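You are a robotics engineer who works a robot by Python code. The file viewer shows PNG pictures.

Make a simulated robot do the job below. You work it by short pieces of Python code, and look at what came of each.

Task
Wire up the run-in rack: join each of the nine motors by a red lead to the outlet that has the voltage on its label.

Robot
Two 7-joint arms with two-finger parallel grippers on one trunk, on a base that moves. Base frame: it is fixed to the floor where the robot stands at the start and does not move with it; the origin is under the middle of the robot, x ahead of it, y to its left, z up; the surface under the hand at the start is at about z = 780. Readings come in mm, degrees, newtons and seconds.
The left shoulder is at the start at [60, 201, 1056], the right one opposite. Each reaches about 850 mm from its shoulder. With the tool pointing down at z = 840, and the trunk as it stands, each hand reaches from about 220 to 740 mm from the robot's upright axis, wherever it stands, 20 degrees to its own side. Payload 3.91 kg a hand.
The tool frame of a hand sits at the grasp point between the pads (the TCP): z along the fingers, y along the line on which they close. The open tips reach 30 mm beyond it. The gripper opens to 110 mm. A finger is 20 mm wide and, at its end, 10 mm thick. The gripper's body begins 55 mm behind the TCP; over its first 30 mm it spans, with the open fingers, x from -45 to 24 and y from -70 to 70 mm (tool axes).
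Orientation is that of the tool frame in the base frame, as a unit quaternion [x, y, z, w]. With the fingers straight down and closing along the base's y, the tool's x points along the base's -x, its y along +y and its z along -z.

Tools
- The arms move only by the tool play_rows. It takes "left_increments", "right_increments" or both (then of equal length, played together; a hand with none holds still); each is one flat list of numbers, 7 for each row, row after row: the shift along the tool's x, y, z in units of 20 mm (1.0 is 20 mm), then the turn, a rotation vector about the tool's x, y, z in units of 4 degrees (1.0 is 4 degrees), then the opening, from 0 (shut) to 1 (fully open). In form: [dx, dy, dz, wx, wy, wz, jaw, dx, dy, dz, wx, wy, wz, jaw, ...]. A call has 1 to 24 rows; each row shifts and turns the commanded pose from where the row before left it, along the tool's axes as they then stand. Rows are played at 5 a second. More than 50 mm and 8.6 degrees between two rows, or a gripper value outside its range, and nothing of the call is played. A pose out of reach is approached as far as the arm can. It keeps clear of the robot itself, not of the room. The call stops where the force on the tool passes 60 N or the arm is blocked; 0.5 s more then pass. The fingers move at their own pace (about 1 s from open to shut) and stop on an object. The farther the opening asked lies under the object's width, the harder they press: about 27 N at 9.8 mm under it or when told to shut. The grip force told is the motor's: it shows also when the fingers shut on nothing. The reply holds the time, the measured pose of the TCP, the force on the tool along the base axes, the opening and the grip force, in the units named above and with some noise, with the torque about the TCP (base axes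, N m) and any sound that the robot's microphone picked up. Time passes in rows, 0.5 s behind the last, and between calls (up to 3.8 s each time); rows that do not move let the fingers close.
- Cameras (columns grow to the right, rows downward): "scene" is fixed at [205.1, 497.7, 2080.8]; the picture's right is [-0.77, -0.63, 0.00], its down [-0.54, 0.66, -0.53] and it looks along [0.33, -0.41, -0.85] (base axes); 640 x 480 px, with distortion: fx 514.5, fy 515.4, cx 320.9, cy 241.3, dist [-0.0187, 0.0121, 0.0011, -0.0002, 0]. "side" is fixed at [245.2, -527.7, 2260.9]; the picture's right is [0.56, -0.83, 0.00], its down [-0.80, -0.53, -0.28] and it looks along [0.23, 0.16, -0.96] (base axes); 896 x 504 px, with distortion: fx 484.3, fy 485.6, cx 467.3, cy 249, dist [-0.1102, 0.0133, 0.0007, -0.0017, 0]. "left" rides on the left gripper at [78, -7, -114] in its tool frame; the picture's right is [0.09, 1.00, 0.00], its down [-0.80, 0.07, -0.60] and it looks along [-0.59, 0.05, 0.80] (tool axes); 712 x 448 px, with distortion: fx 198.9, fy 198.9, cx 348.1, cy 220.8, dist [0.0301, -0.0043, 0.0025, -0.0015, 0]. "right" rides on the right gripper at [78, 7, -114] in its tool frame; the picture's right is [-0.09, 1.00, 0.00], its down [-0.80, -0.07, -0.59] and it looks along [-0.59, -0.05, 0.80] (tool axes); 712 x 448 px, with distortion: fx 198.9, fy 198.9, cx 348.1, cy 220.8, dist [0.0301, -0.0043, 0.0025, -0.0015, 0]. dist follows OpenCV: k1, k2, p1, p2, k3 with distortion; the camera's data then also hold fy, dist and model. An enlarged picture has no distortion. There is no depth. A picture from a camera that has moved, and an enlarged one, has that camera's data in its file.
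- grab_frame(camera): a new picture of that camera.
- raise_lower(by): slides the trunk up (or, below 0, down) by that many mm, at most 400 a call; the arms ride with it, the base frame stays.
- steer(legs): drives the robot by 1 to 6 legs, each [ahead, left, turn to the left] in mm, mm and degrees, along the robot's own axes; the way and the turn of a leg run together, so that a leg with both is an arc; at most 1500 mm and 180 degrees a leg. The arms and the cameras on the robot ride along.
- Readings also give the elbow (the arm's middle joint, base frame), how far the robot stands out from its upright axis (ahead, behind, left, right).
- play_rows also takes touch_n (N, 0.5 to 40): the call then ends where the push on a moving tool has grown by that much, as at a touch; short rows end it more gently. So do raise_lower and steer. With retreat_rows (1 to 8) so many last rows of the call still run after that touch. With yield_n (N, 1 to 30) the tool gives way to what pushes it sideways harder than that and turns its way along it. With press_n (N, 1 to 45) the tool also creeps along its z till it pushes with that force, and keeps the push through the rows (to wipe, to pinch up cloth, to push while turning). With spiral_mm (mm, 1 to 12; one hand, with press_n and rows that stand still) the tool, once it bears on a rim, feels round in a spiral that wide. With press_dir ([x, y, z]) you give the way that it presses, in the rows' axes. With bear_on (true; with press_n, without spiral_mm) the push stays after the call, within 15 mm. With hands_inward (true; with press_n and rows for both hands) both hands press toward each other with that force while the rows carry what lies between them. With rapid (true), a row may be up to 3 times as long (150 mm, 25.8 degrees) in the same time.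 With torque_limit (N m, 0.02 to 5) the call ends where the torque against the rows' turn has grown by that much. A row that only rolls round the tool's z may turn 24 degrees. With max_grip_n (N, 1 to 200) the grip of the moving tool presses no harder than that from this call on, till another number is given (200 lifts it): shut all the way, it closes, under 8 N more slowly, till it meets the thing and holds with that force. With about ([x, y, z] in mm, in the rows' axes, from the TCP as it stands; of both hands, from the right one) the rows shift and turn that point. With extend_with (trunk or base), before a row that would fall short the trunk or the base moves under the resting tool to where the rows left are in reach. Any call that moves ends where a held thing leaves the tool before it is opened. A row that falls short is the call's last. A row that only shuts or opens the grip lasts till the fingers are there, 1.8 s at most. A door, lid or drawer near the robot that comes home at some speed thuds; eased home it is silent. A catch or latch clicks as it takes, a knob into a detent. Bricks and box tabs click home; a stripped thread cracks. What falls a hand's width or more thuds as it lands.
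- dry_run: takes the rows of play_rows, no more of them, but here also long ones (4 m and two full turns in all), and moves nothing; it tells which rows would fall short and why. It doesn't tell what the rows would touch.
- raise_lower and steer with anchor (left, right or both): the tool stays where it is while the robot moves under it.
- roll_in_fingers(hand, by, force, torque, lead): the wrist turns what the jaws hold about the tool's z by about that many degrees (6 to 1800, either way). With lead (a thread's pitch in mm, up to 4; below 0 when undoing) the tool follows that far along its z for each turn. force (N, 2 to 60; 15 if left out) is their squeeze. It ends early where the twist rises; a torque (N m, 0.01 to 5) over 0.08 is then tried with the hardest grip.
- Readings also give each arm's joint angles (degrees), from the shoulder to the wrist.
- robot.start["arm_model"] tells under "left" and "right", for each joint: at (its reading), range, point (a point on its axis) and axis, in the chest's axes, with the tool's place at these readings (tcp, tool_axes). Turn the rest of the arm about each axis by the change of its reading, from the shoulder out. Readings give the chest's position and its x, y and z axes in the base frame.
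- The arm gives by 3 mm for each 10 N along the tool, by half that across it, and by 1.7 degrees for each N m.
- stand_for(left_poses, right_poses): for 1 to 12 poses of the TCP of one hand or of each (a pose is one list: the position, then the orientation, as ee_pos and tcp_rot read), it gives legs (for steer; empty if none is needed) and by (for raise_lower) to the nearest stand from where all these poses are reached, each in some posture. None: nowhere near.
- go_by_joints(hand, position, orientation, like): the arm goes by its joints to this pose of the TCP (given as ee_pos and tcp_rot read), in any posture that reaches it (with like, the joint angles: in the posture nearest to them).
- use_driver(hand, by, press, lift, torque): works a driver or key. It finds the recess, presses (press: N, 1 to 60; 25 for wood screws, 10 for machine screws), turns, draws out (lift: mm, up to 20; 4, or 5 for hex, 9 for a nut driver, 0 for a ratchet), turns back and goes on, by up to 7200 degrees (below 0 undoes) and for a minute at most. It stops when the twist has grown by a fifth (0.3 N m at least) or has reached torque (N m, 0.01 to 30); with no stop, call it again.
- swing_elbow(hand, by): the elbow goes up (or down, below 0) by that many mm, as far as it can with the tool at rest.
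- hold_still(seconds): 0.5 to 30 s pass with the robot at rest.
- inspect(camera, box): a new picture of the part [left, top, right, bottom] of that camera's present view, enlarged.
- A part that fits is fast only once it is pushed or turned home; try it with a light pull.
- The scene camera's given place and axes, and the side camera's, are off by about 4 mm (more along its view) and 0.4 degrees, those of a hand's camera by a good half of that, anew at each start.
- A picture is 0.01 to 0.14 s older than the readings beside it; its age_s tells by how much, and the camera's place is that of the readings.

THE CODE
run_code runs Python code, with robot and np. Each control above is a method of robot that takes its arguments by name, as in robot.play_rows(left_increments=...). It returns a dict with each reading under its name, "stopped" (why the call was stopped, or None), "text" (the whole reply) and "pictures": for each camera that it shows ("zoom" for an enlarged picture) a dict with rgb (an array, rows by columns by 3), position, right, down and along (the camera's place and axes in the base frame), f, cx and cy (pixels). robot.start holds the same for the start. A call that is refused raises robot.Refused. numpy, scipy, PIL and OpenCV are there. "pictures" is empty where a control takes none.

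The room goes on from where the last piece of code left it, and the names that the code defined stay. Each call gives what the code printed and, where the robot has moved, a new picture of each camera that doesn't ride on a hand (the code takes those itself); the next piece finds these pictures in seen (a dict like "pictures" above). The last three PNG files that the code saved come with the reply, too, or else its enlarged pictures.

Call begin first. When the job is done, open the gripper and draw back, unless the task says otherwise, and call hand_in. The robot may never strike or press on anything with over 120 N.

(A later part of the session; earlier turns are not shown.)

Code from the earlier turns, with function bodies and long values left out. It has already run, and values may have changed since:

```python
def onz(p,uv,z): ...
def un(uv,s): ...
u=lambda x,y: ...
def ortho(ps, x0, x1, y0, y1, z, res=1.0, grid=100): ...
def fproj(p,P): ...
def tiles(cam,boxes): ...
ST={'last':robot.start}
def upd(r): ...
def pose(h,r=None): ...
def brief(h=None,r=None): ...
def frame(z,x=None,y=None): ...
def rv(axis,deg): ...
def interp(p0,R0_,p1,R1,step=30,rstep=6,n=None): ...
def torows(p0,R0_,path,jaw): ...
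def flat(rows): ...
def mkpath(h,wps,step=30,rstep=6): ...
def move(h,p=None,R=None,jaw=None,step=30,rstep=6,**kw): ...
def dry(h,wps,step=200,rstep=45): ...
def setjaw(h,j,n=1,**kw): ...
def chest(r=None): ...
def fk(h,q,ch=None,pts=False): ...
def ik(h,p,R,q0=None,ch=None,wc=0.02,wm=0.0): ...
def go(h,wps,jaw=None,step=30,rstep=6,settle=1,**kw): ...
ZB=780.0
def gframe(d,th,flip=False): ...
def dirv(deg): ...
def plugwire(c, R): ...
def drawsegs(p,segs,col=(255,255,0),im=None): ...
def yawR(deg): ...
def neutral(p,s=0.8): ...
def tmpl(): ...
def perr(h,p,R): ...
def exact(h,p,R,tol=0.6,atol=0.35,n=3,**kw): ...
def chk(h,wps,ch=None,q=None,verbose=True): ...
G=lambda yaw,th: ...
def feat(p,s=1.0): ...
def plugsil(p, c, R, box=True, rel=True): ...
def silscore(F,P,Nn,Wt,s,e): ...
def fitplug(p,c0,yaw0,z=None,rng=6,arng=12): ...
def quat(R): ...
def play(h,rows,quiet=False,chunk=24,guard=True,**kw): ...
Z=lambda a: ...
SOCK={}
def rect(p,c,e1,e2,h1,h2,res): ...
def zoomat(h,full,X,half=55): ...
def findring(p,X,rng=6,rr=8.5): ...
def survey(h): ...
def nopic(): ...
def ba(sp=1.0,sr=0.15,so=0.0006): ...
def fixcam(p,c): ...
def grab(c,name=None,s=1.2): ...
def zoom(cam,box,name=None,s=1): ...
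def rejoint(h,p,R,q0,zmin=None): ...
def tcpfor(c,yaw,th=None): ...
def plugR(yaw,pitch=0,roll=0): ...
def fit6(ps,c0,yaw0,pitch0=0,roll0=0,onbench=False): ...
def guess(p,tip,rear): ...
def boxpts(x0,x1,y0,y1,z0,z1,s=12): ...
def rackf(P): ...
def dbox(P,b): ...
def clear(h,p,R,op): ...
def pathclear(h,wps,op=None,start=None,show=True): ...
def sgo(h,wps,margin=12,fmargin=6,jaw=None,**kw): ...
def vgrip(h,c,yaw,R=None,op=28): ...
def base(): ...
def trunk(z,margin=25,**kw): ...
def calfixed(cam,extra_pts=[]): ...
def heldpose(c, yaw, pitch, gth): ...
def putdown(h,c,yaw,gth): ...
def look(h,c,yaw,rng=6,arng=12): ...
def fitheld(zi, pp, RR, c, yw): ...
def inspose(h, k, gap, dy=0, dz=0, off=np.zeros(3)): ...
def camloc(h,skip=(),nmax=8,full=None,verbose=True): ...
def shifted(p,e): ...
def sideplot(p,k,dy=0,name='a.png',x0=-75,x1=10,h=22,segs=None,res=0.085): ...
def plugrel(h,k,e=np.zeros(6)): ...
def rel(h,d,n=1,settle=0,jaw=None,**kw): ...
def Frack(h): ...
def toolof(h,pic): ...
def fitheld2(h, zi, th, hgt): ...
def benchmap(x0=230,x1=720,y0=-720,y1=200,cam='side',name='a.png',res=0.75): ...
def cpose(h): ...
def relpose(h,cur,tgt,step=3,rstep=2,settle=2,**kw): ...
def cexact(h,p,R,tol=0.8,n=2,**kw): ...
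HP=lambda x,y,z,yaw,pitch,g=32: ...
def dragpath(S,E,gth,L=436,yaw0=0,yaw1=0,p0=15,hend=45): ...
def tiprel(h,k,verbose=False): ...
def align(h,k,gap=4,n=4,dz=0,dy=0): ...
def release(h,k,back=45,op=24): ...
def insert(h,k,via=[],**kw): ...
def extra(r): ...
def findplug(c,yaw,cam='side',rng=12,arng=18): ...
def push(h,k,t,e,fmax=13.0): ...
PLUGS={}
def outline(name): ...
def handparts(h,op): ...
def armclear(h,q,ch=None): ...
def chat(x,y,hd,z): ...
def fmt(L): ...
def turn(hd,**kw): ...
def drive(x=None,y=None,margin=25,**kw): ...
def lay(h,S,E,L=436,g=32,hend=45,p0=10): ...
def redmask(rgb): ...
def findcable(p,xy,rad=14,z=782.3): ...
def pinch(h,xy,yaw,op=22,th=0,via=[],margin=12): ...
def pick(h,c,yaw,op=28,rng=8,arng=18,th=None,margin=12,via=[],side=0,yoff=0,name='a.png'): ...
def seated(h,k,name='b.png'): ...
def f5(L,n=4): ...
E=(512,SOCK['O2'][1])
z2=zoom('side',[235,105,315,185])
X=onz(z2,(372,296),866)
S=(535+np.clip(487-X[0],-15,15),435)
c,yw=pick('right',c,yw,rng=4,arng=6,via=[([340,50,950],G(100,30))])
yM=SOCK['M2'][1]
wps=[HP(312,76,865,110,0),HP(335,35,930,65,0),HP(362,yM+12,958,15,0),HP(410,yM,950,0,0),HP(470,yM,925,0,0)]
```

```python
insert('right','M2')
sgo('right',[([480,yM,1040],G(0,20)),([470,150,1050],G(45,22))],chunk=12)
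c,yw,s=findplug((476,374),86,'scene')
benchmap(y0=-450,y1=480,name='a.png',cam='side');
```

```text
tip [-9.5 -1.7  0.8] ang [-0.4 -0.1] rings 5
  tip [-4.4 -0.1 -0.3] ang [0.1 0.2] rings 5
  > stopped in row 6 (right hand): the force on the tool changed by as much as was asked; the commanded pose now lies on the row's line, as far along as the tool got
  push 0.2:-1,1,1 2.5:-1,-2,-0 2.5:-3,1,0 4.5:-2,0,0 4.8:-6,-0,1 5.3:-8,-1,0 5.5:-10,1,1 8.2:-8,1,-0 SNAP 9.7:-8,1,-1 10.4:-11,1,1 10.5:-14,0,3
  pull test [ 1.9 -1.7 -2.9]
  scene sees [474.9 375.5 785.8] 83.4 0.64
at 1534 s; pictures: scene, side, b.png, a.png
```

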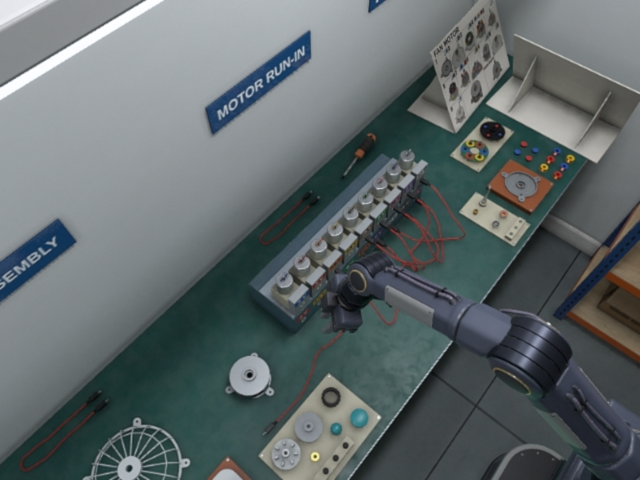

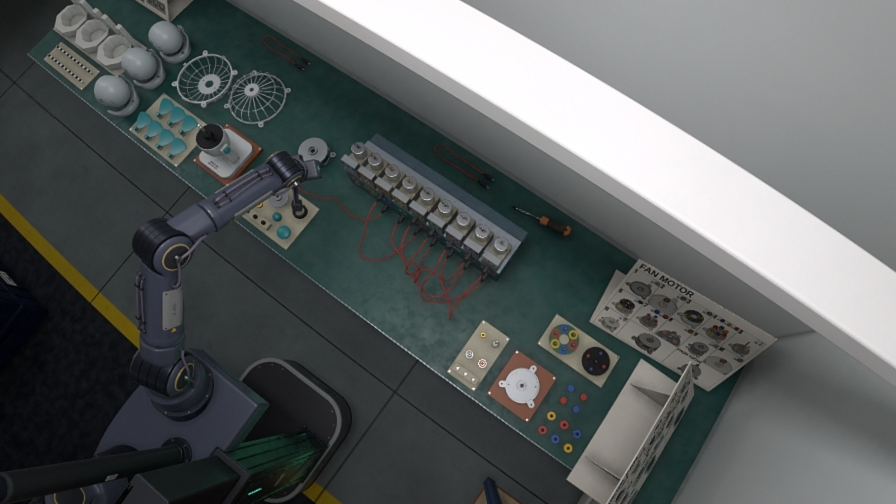

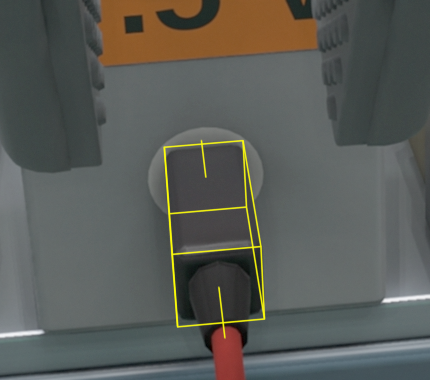

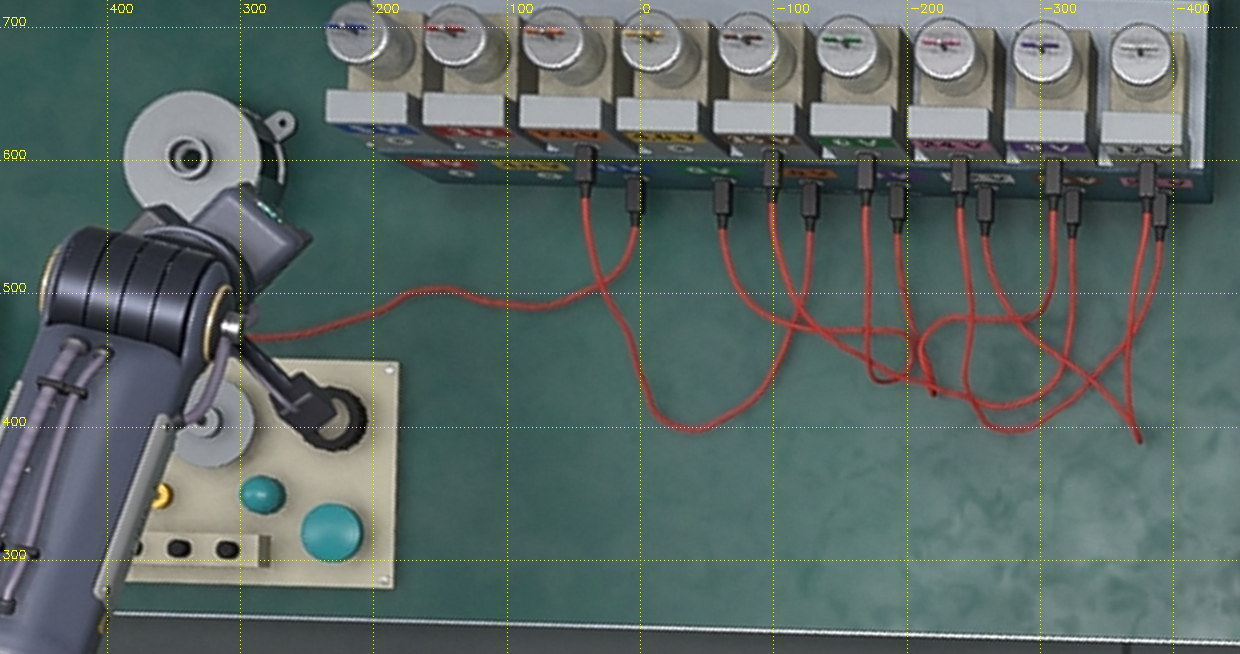

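```python
sgo('right',[([470,50,1090],G(0,28))],chunk=12)
drive(y=-160)
wps=[([465,-190,1090],G(-45,30)),([460,-200,1090],G(-88,32))]; chk('right',wps); sgo('right',wps,chunk=12); brief('right')
drive(x=18); brief('right')
c,yw,s=PLUGS['F2']
sgo('right',[tcpfor(c+[0,0,170],yw+4)],jaw=26/110,step=15); brief('right')
print(fmt(armclear('right',ST['last']['right_joint angles'])), chest()[0])
sgo('right',[tcpfor(c+[0,0,90],yw+4)],step=15); brief('right')
print(fmt(armclear('right',ST['last']['right_joint angles'])), chest()[0])
q,e,m=ik('right',*tcpfor(c,yw+4)); print(np.round(q),e,fmt(armclear('right',q)))
grab('right','a.png');
```

```text
base [-322.6, -165.5, 89.1] 
margin 39 at 5/6 [ 60.  47. -72.  50.  22.  76.  73.] end [ 60.  47. -72.  50.  22.  76.  73.]
right t=1542 p [ 460.5 -199.3 1090.3] z [ 0.016 -0.533 -0.846] x [-0.029  0.845 -0.534] F [ 0.6 -0.2  0.4] open 24.1 grip 0.0 q [ 60  46 -71  50  21  76  74] stop: None
base [25.1, -161.8, 89.5] 
right t=1544 p [ 803.7 -196.5 1090.2] z [ 0.02  -0.531 -0.847] x [-0.034  0.846 -0.531] F [ 0.6 -0.6  0.1] open 24.1 grip 0.1 q [ 60  46 -72  51  21  75  73] stop: None
right t=1549 p [ 816.6 -201.   981.1] z [ 0.022 -0.528 -0.849] x [-0.032  0.848 -0.529] F [ 0.6 -0.2  0.5] open 26.1 grip 0.1 q [ 65  56 -66  50  24  66  78] stop: None
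forearm/wall 35, forearm/motors 146 [  22.1 -160.1 1139.6]
right t=1553 p [ 819.4 -199.9  903.2] z [ 0.016 -0.53  -0.848] x [-0.026  0.847 -0.53 ] F [-0.8 -0.5  0.1] open 26.1 grip 0.2 q [ 68  64 -63  48  26  62  82] stop: None
forearm/wall 32, forearm/motors 84 [  22.2 -160.1 1139.6]
[ 72.  75. -61.  40.  28.  58.  87.] 0.000407441385970503 forearm/motors 12, forearm/wall 33
at 1553 s; pictures: scene, side, a.png
```

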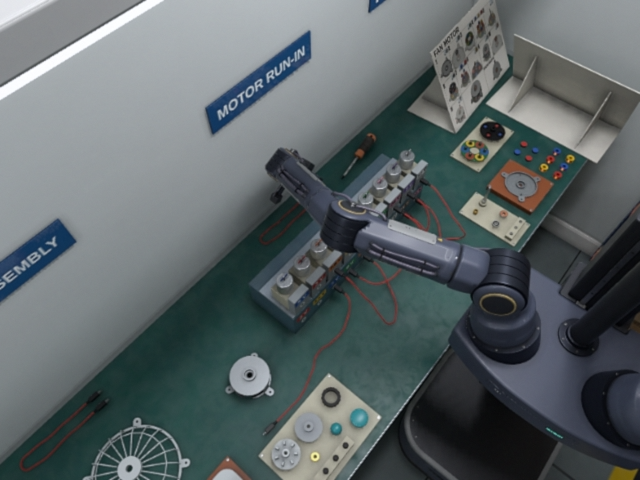

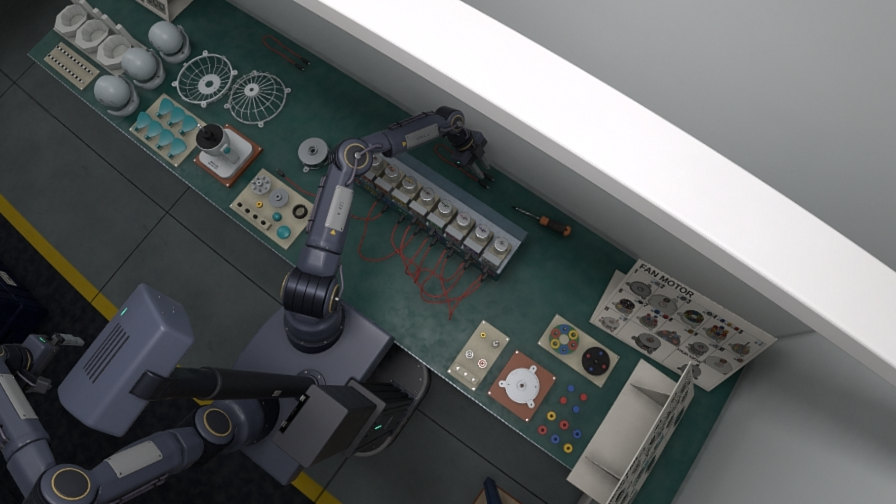

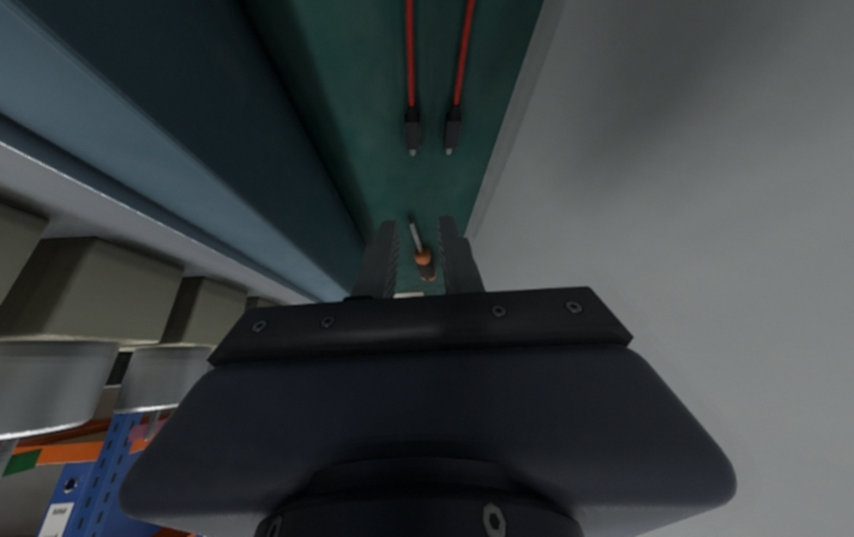

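```python
print([k for k in ST['last'] if 'elbow' in k], ST['last'].get('right_elbow'))
r=upd(robot.swing_elbow(hand='right',by=90)); brief('right'); print(r.get('right_elbow'),extra(r))
q,e,m=ik('right',*tcpfor(c,yw+4)); print(np.round(q),e,fmt(armclear('right',q)))
```

```text
['left_elbow', 'right_elbow'] [537.4, 11.2, 1178.7]
right t=1554 p [ 818.6 -202.1  902.7] z [ 0.018 -0.531 -0.847] x [-0.026  0.847 -0.531] F [-0.7 -0.3  0. ] open 26.1 grip 0.1 q [ 82  54 -15  48 -23  61 102] stop: None
[545.3, -68.9, 1234.6] right hand out of reach, approached as far as the arm can: row 1
[ 84.  66. -15.  40. -23.  58. 105.] 0.0001196363963505943 forearm/wall 33, forearm/motors 33
at 1554 s; pictures: scene, side
```

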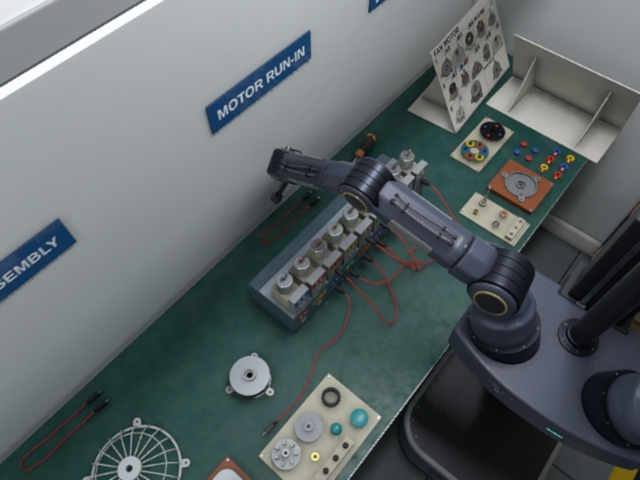

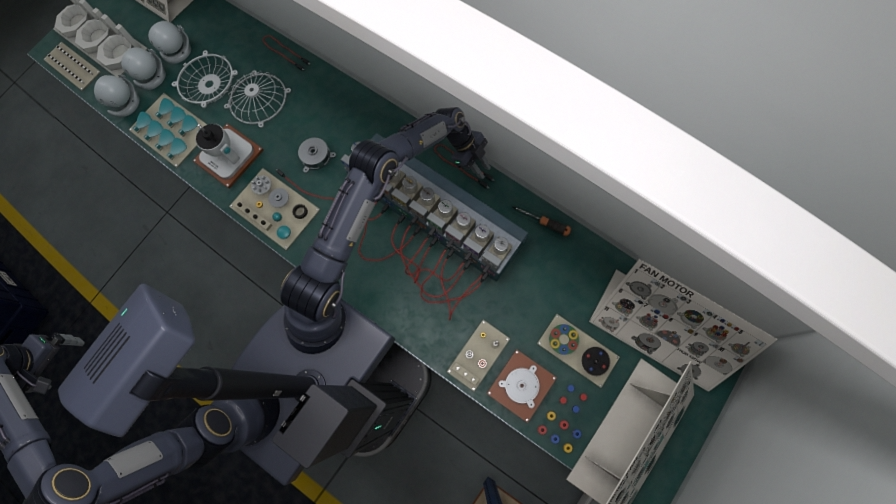

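```python
c,yw=pick('right',c,yw,op=26,rng=5,arng=5,yoff=4,margin=11)
print(fmt(armclear('right',ST['last']['right_joint angles'])))
benchmap(x0=230,x1=920,y0=-720,y1=0,name='b.png',cam='side',res=0.8);
```

```text
plug [ 819.3 -217.5  785.8] -92.4 0.61
touch tcp z 811.1
opening 10.9 held [-0.1 -0.  29.8] fit 0.59 [ 0.8 -0. ] q [ 83.  64. -17.  41. -21.  59. 104.]
forearm/wall 30, forearm/motors 46
at 1567 s; pictures: scene, side, a.png, b.png
```

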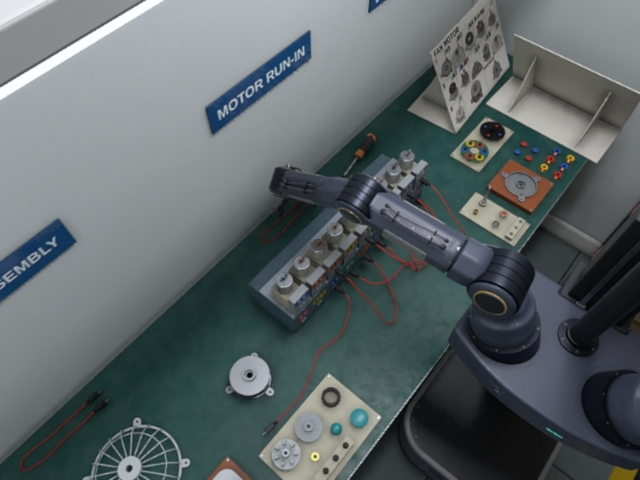

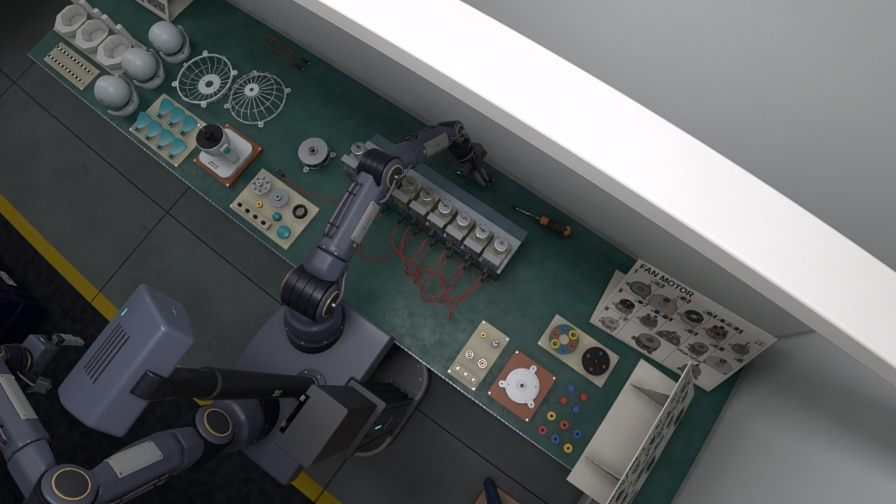

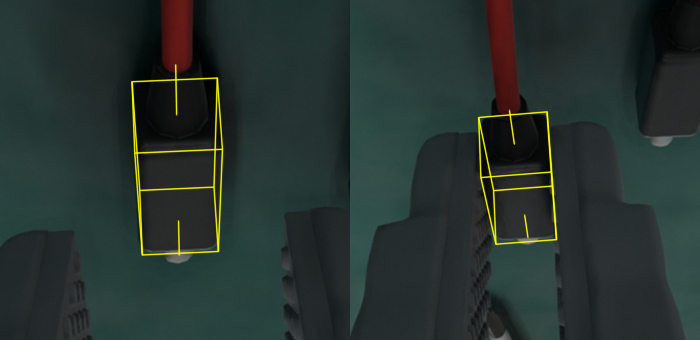

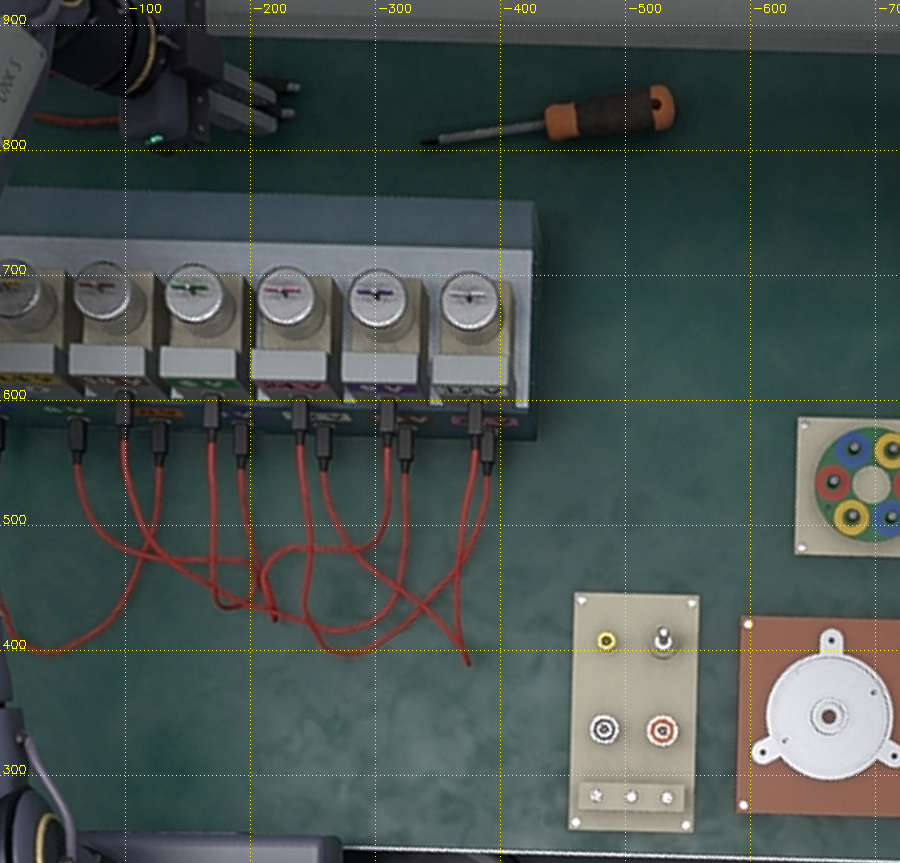

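```python
wps=[HP(816,-220,900,-86,0),HP(808,-225,1020,-70,0),HP(808,-228,1120,-42,0),HP(812,-230,1220,-15,2),HP(815,-230,1312,0,6)]
chk('right',wps); sgo('right',wps,step=12,rstep=4,chunk=10); brief('right')
upd(robot.hold_still(seconds=4))
print(ST['last']['text'][-600:])
zoom('scene',[170,90,400,300],'c.png',1.1);
```

```text
margin 35 at 10/11 [ 94.  10. -25.  50.  29.  67. -25.] end [ 94.  10. -25.  50.  29.  67. -25.]
right t=1590 p [ 793.5 -232.7 1337.2] z [ 0.62  -0.    -0.785] x [-0.785  0.006 -0.62 ] F [-0.6 -0.1 -1.2] open 10.8 grip 27.3 q [111   8  -3  52  23  66 -23] stop: None
-232.7, 1337.3]
right_tcp_rot: [0.003, 0.945, 0.001, 0.328]
right_ft_force: [-0.2, 0.3, -0.8]
right_mean force: [-0.07, -0.04, -0.35]
right_moment: [-0.05, -0.02, 0.02]
right_opening: 10.9
right_grasp_force: 27.0
right_joint angles: [111.3, 8.5, -2.6, 51.8, 23.1, 65.6, -22.9]
right_elbow: [382.3, -123.0, 1437.6]
trunk travel left (down, up): [-582.0, 8.0]
robot x, y, heading: [24.6, -161.8, 89.5]
stands out: [439.0, 287.0, 378.0, 801.0]
chest position: [21.4, -160.0, 1137.8]
chest axes: [[0.0086, 1.0, -0.0004], [-1.0, 0.0086, 0.0008], [0.0008, 0.0004, 1.0]]
stops so far: 2, the hardest at 96 N
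at 1594 s; pictures: scene, side, c.png
```

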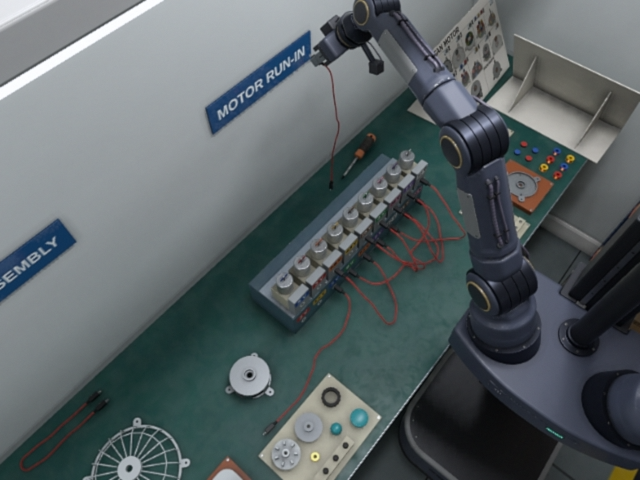

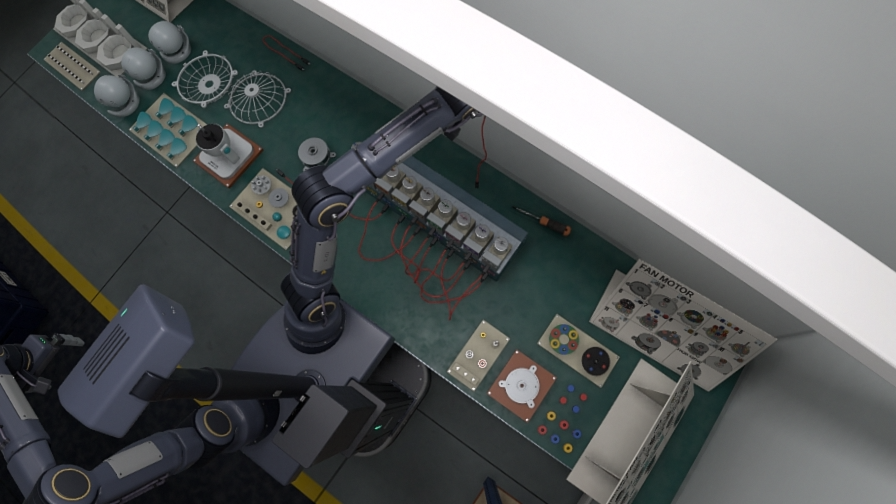

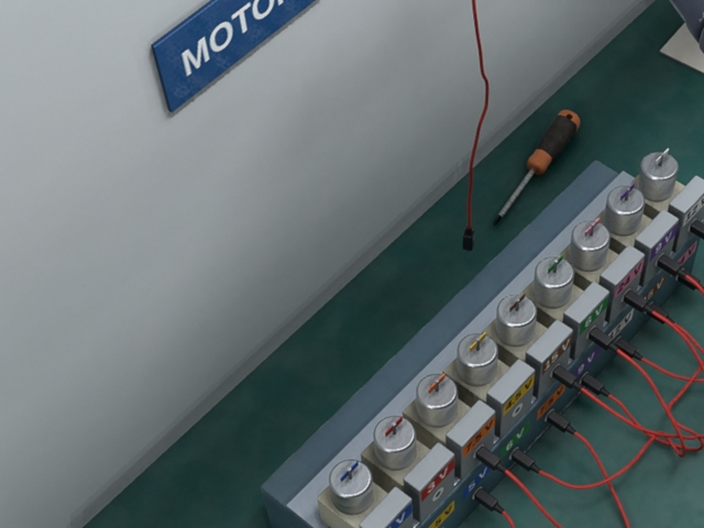

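```python
drive(y=-440); upd(robot.hold_still(seconds=2)); drive(x=-250); upd(robot.hold_still(seconds=2))
zoom('side',[380,170,600,400],'b.png')
drive(x=-395,y=-330); brief('right')
S=(378,-395); E=(385,60)
w=[HP(S[0],S[1],ZB+436+45,0,10)]+dragpath(S,E,32,p0=10)
chk('right',w); print(dry('right',w))
upd(robot.hold_still(seconds=6))
zoom('side',[380,170,600,400],'c.png');
```

```text
base [21.7, -440.6, 89.4] 
base [-250.8, -444.2, 90.0] 
base [-397.5, -332.3, 90.1] 
right t=1606 p [ 377.2 -390.5 1335.5] z [ 0.621  0.01  -0.783] x [-0.783 -0.005 -0.622] F [0.1 1.5 0.5] open 10.9 grip 27.4 q [111   8  -3  52  23  65 -23] stop: None
margin 28 at 0/16 [101.   2. -14.  72.  29.  49. -31.] end [ 49.  59. -13.  56. -41.  28.  69.]
every row is in reach
at 1613 s; pictures: scene, side, b.png, c.png
```

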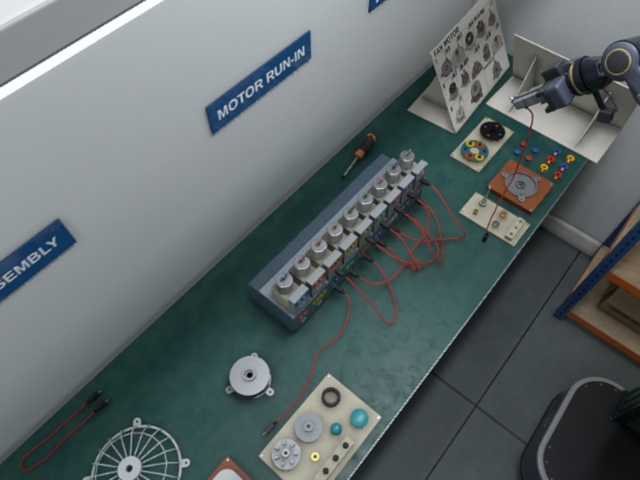

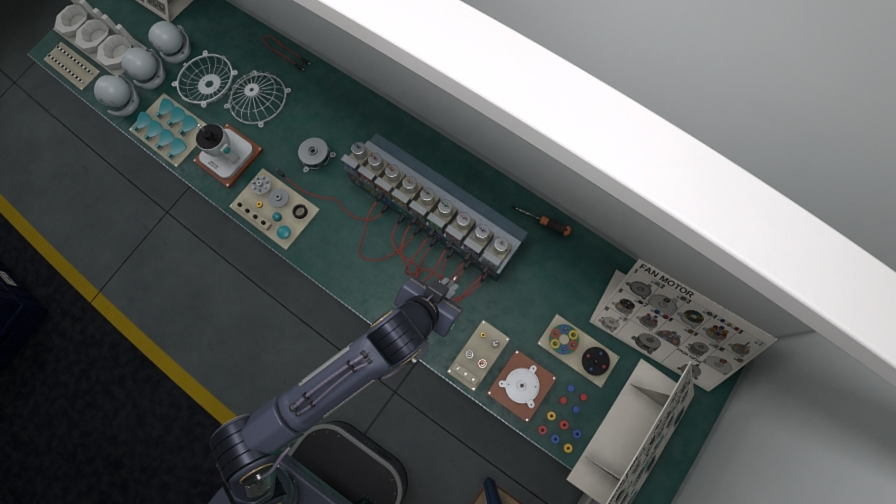

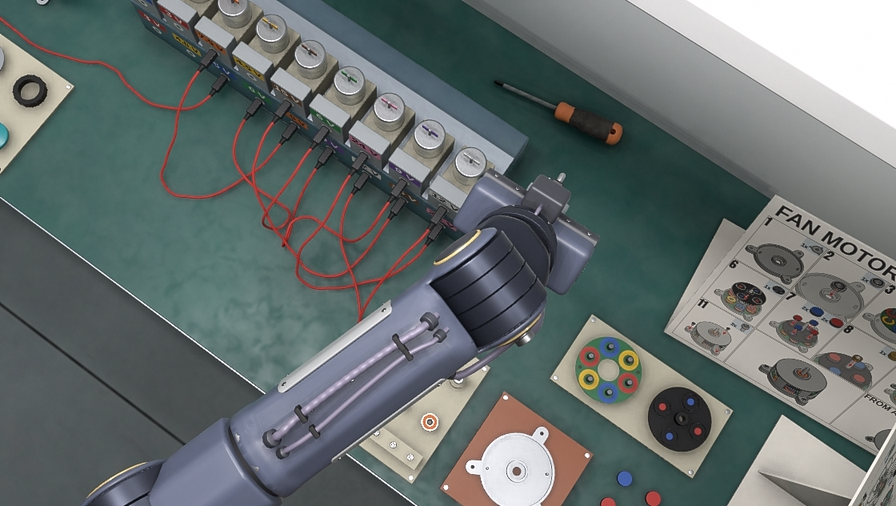

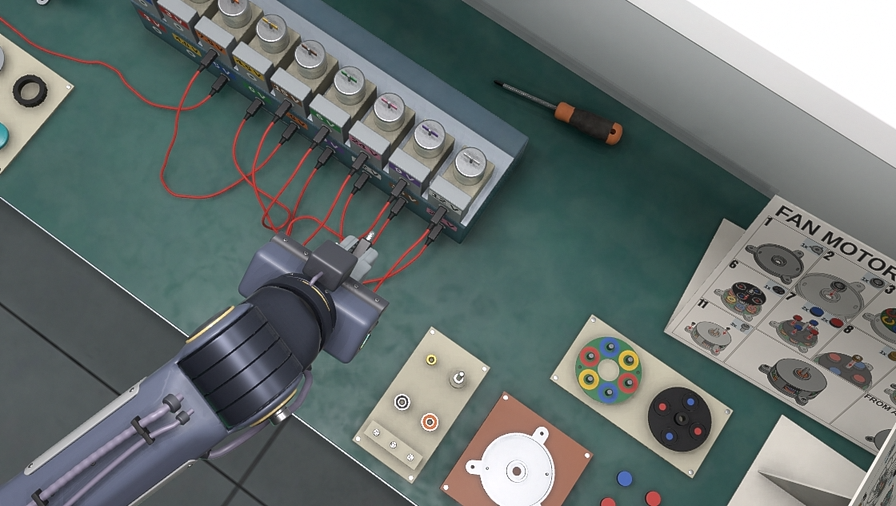

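```python
drive(x=-435,y=-310,anchor='right'); brief('right')
S=(376,-395); E=(385,60)
print(dry('right',[HP(S[0],S[1],ZB+436+45,0,10)]+dragpath(S,E,32,p0=10)))
lay('right',S,E)
drive(x=-305,y=40,anchor='right'); brief('right')
benchmap(y0=-480,y1=400,name='a.png',cam='side');
```

```text
base [-433.5, -309.8, 90.1] 
right t=1619 p [ 379.  -393.6 1334.4] z [ 0.621  0.01  -0.783] x [-0.783 -0.003 -0.622] F [-0.8  0.3 -0.4] open 10.9 grip 27.0 q [113  19  -3  36  24  71 -22] stop: None
every row is in reach
margin 26 at 0/15 [103.  10. -14.  66.  34.  49. -35.] end [ 49.  63. -26.  49. -14.  28.  48.]
right t=1640 p [369.9  61.3 852.9] z [ 0.531  0.004 -0.848] x [-0.848  0.001 -0.531] F [-0.1  0.8 -0.3] open 10.9 grip 27.1 q [ 55  60 -10  50 -38  30  60] stop: None
base [-307.2, 50.7, 90.4] 
right t=1648 p [367.8  71.8 853.8] z [ 0.534  0.003 -0.846] x [-0.846 -0.003 -0.534] F [0.  0.3 0.5] open 10.9 grip 26.7 q [ 65  44 -42 108 -49 -31  63] stop: None
at 1648 s; pictures: scene, side, c.png, a.png
```

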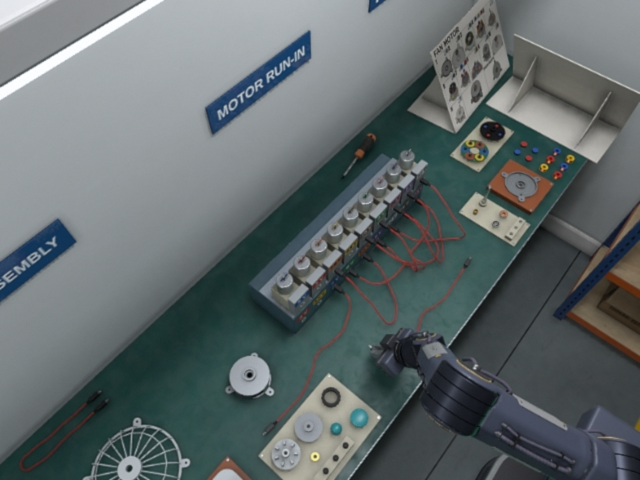

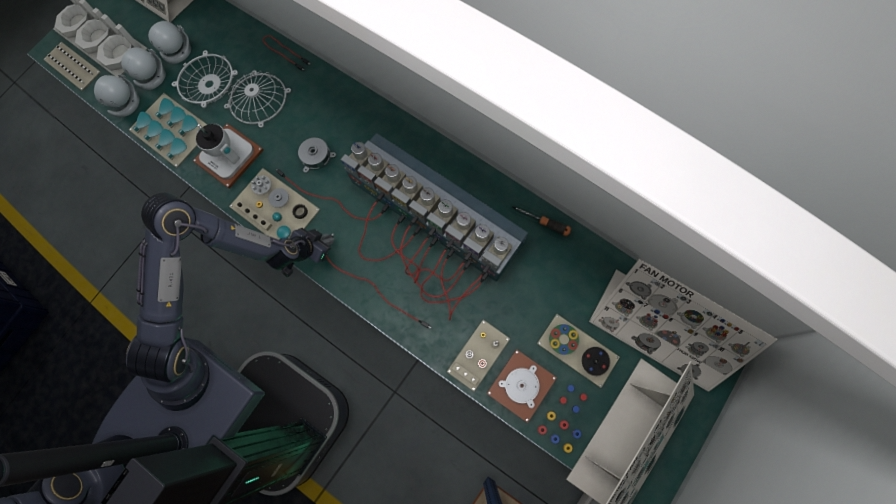

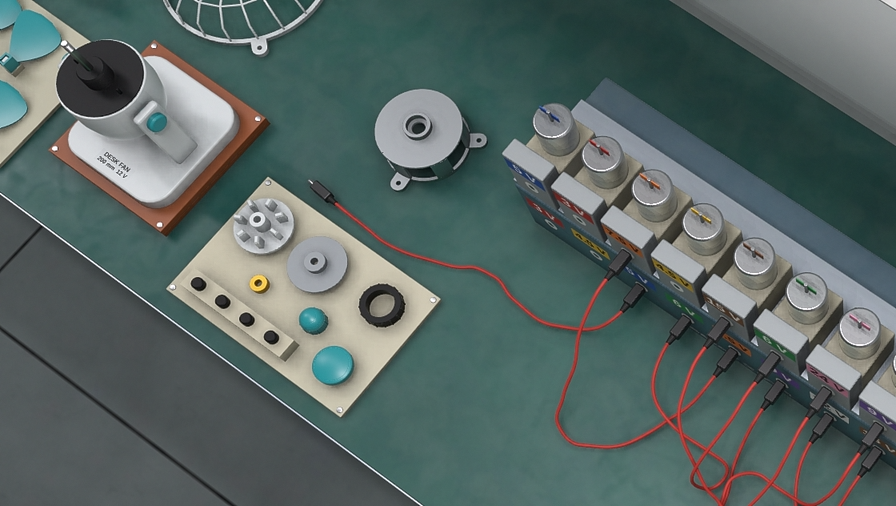

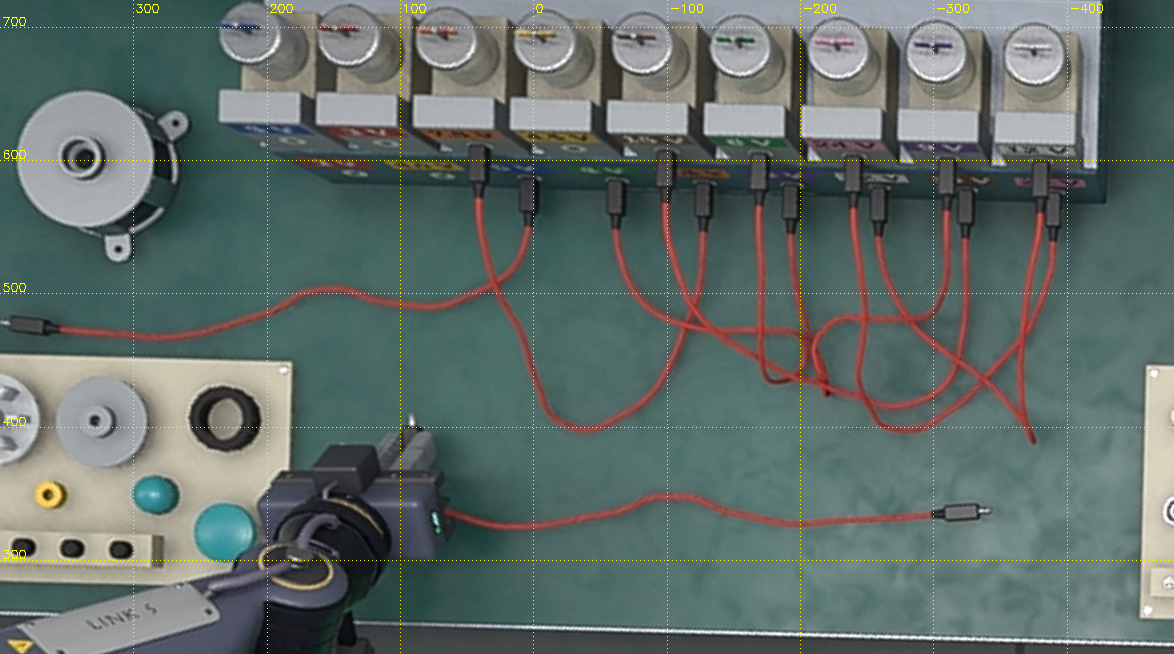

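```python
yO=SOCK['O1'][1]
w=[HP(430,62,832,0,0),HP(500,yO+2,825,0,0)]
chk('right',w); sgo('right',w,step=12,chunk=12); brief('right')
grab('right','a.png'); zoom('scene',[270,220,480,400],'b.png');
```

```text
margin 54 at 0/3 [ 70.  44. -38.  98. -62. -25.  75.] end [ 74.  51. -39.  81. -83. -25. 101.]
right t=1651 p [487.   54.5 848.7] z [ 0.531 -0.001 -0.848] x [-0.848  0.002 -0.531] F [ 1.  -0.8  0.1] open 10.9 grip 27.1 q [ 78  49 -32  80 -88 -21 102] stop: None
at 1651 s; pictures: scene, side, a.png, b.png
```

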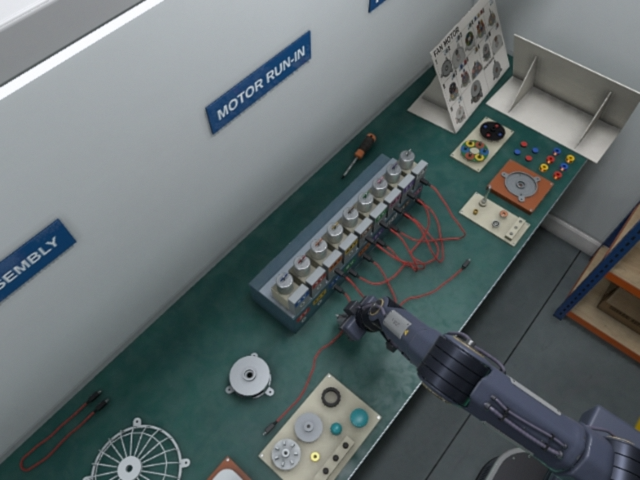

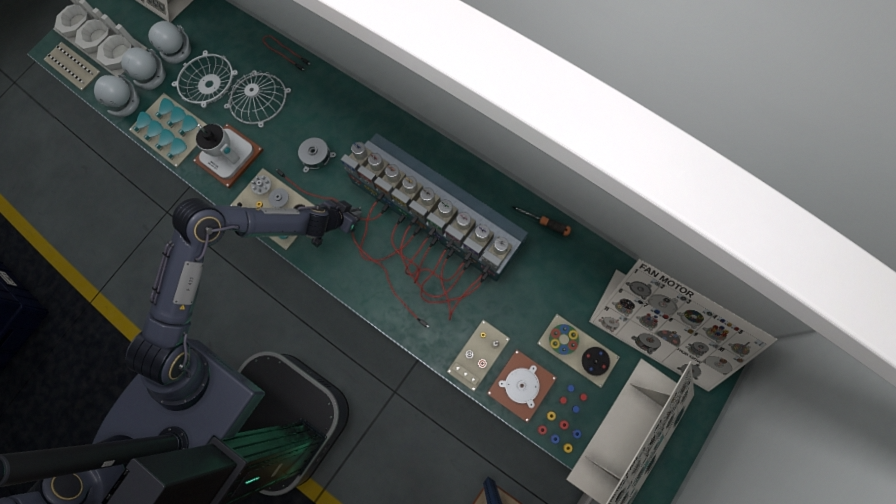

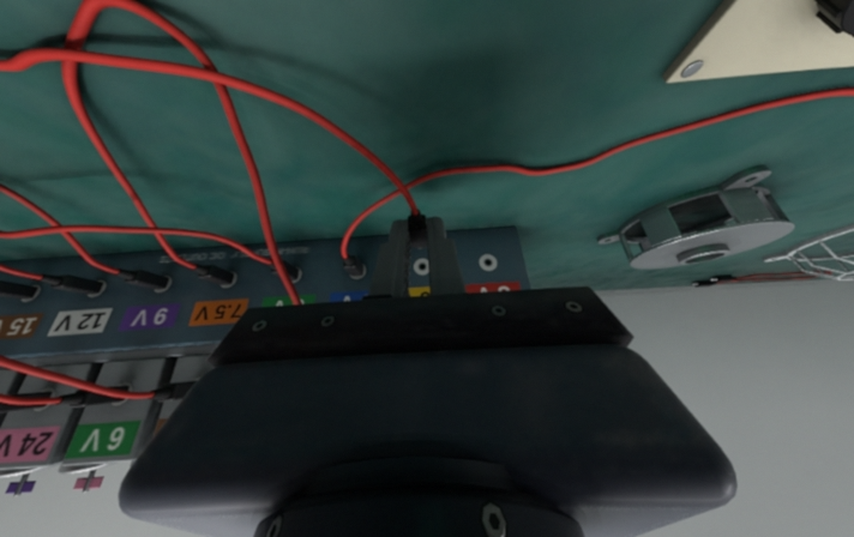

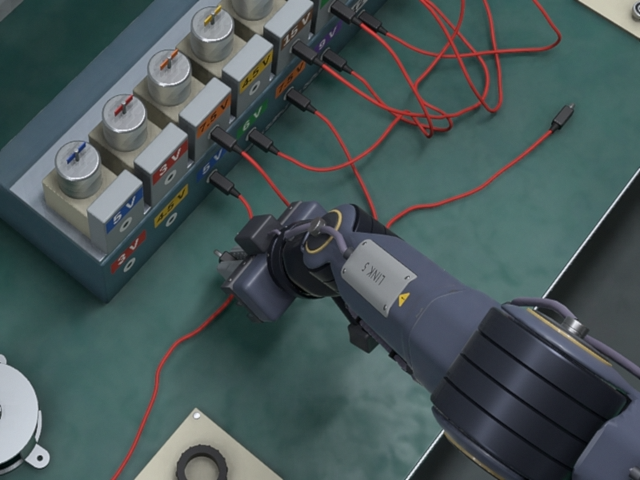

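```python
insert('right','O1'); brief('right')
sgo('right',[([450,65,960],G(0,25))],chunk=12,step=15); brief('right')
c,yw,s=findplug((335,-315),-90,'side',rng=20)
benchmap(y0=-480,y1=400,name='a.png',cam='side');
```

```text
tip [-11.2   0.7   2.4] ang [ 0.1 -0.2] rings 1
  tip [-4.2  0.3 -0.6] ang [-0.3  0.1] rings 1
  push 1.2:-1,-1,1 1.4:-2,-0,0 2.8:-3,-1,1 3.7:-6,0,-0 5.0:-7,0,1 5.5:-9,0,0 5.9:-11,0,3 SNAP 8.6:-8,2,1 10.0:-9,0,1 9.4:-13,2,0
  pull test [ 3.7 -0.8 -3.3]
right t=1672 p [529.1  56.4 882. ] z [ 0.53  -0.012 -0.848] x [-0.847  0.026 -0.531] F [ 0.2 -1.2  0.4] open 24.2 grip 0.1 q [  74   52  -42   70 -102  -28  125] stop: None
right t=1674 p [448.9  63.1 960.8] z [ 0.424  0.003 -0.906] x [-0.906 -0.003 -0.424] F [ 0.2 -0.4 -0.2] open 24.2 grip 0.0 q [  64   35  -50   88 -116  -34  128] stop: None
  side sees [ 343.5 -288.5  785.8] -104.4 0.65
at 1674 s; pictures: scene, side, b.png, a.png
```

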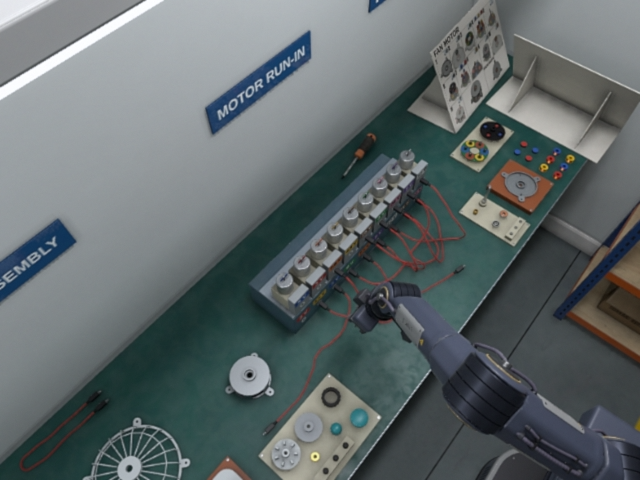

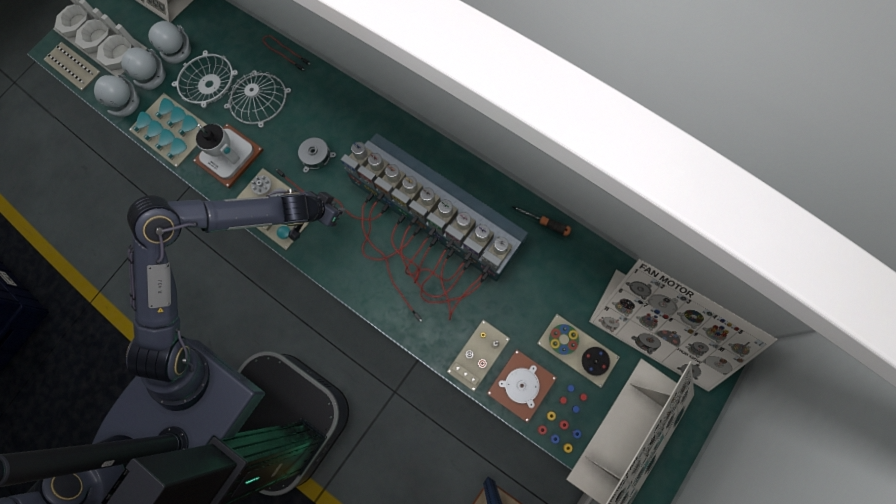

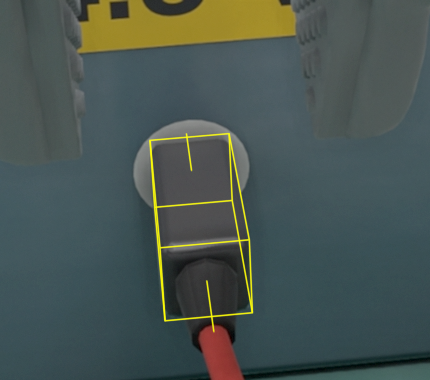

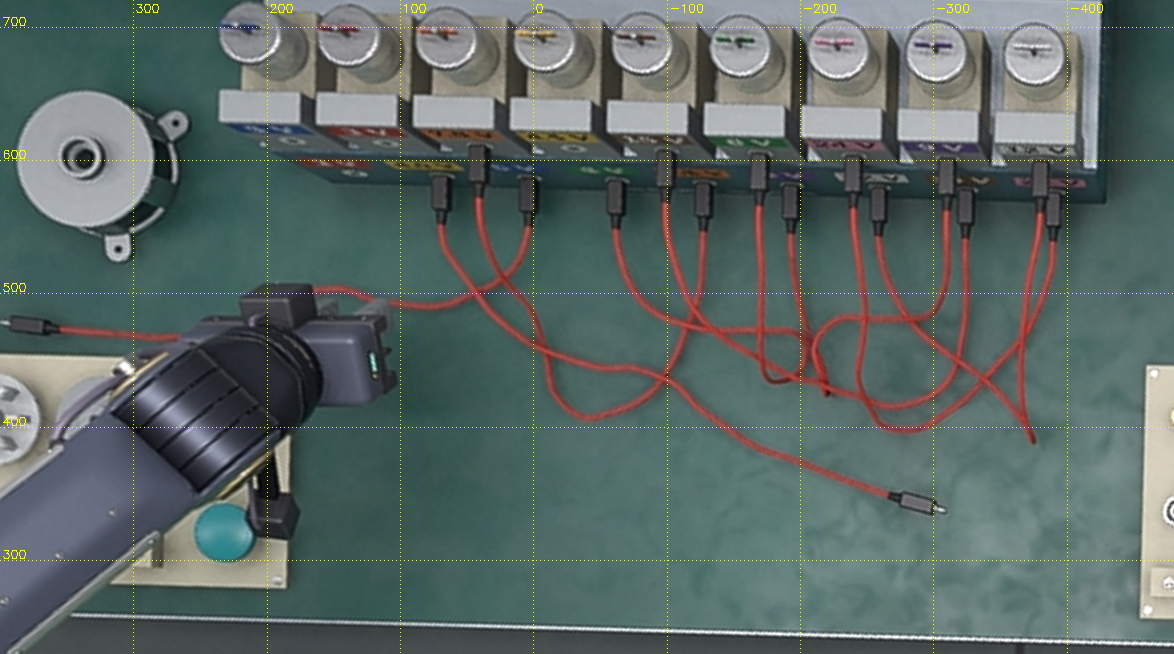

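```python
sgo('right',[([440,60,1080],G(0,15))],chunk=12); brief('right')
drive(x=-400,y=-230); brief('right')
p=np.array([345,-230,1090.]); R=G(-30,15)
q,e,m=ik('right',p,R,q0=np.array([90,25,0,85,0,50,30.]),wm=0.3); print(np.round(q),e,m)
q2,e,m=ik('right',*tcpfor(c,yw),q0=np.array([90,45,0,75,-30,50,120.]),wm=0.3); print(np.round(q2),e,m)
```

```text
right t=1675 p [ 440.3   61.8 1081.1] z [ 0.26  -0.004 -0.966] x [-0.966  0.001 -0.26 ] F [-1.5  0.   0.3] open 24.2 grip 0.0 q [  56   29  -65   76 -137  -60  149] stop: None
base [-400.1, -232.5, 90.2] 
right t=1678 p [ 345.9 -223.4 1080. ] z [ 0.26  -0.004 -0.966] x [-0.966  0.003 -0.26 ] F [-0.5 -0.7  0.2] open 24.2 grip 0.1 q [  56   29  -65   76 -137  -60  149] stop: None
[90. 18. -7. 73. -3. 55. 28.] 0.00011130759186400165 39.453013693125385
[ 87.  62.  -6.  48. -29.  63. 122.] 0.0004724936400929379 41.74543596384754
at 1678 s; pictures: scene, side
```

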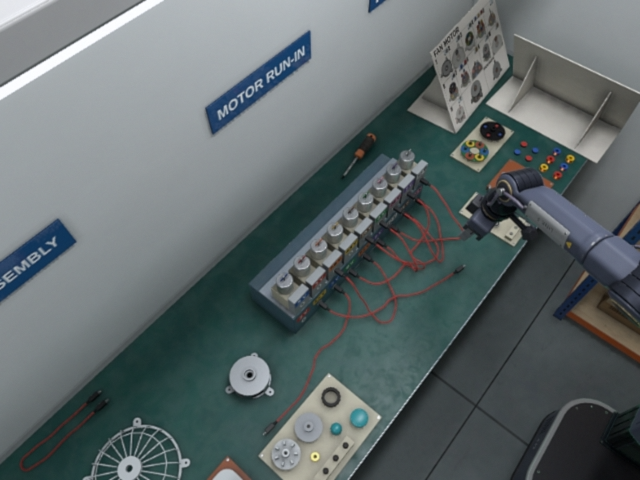

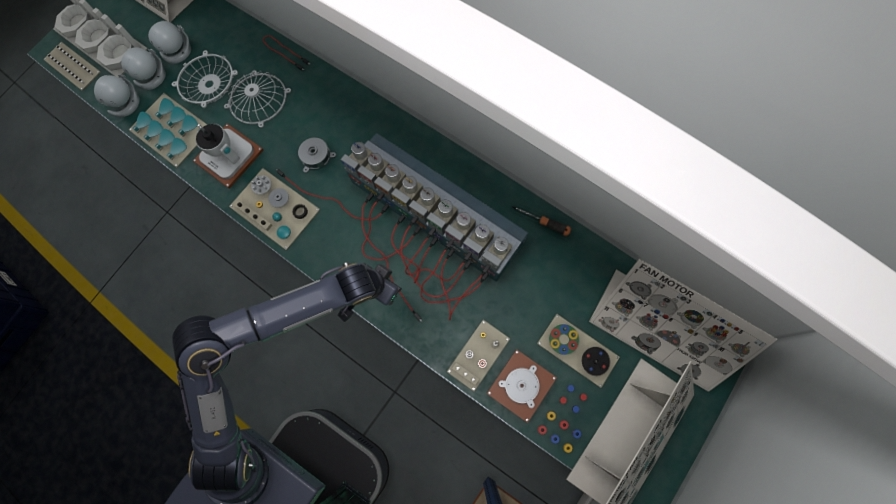

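```python
rejoint('right',p,R,q,zmin=1040); brief('right')
sgo('right',[([330,-230,1020],G(-70,25))],chunk=12)
drive(x=-370,y=-200); brief('right')
c,yw=pick('right',c,yw,rng=5,arng=6,via=[([350,-260,950],G(-100,30))])
zoom('scene',[340,180,520,340],'c.png');
```

```text
rejoint [88. 18. -9. 73. -2. 55. 27.] err 0.0 tool box [ 345.  -313.1 1079.9] [ 482.4 -204.5 1183.5]

right t=1682 p [ 346.2 -229.4 1090.1] z [ 0.227 -0.132 -0.965] x [-0.836  0.481 -0.263] F [ 0.   0.6 -0.4] open 24.2 grip 0.0 q [88 18 -9 73 -2 55 27] stop: None
base [-372.0, -206.8, 90.2] 
right t=1684 p [ 358.3 -197.7 1020.3] z [ 0.141 -0.396 -0.907] x [-0.315  0.851 -0.42 ] F [ 0.4  0.3 -0.1] open 24.2 grip 0.1 q [ 70  26 -25  78 -16  51  82] stop: None
plug [ 342.5 -290.8  785.8] -105.4 0.66
touch tcp z 811.9
opening 10.6 held [ 1.  -0.  29.1] fit 0.59 [-0.5 -0. ] q [ 79.  58. -30.  61.  -6.  52. 111.]
at 1696 s; pictures: scene, side, a.png, c.png
```

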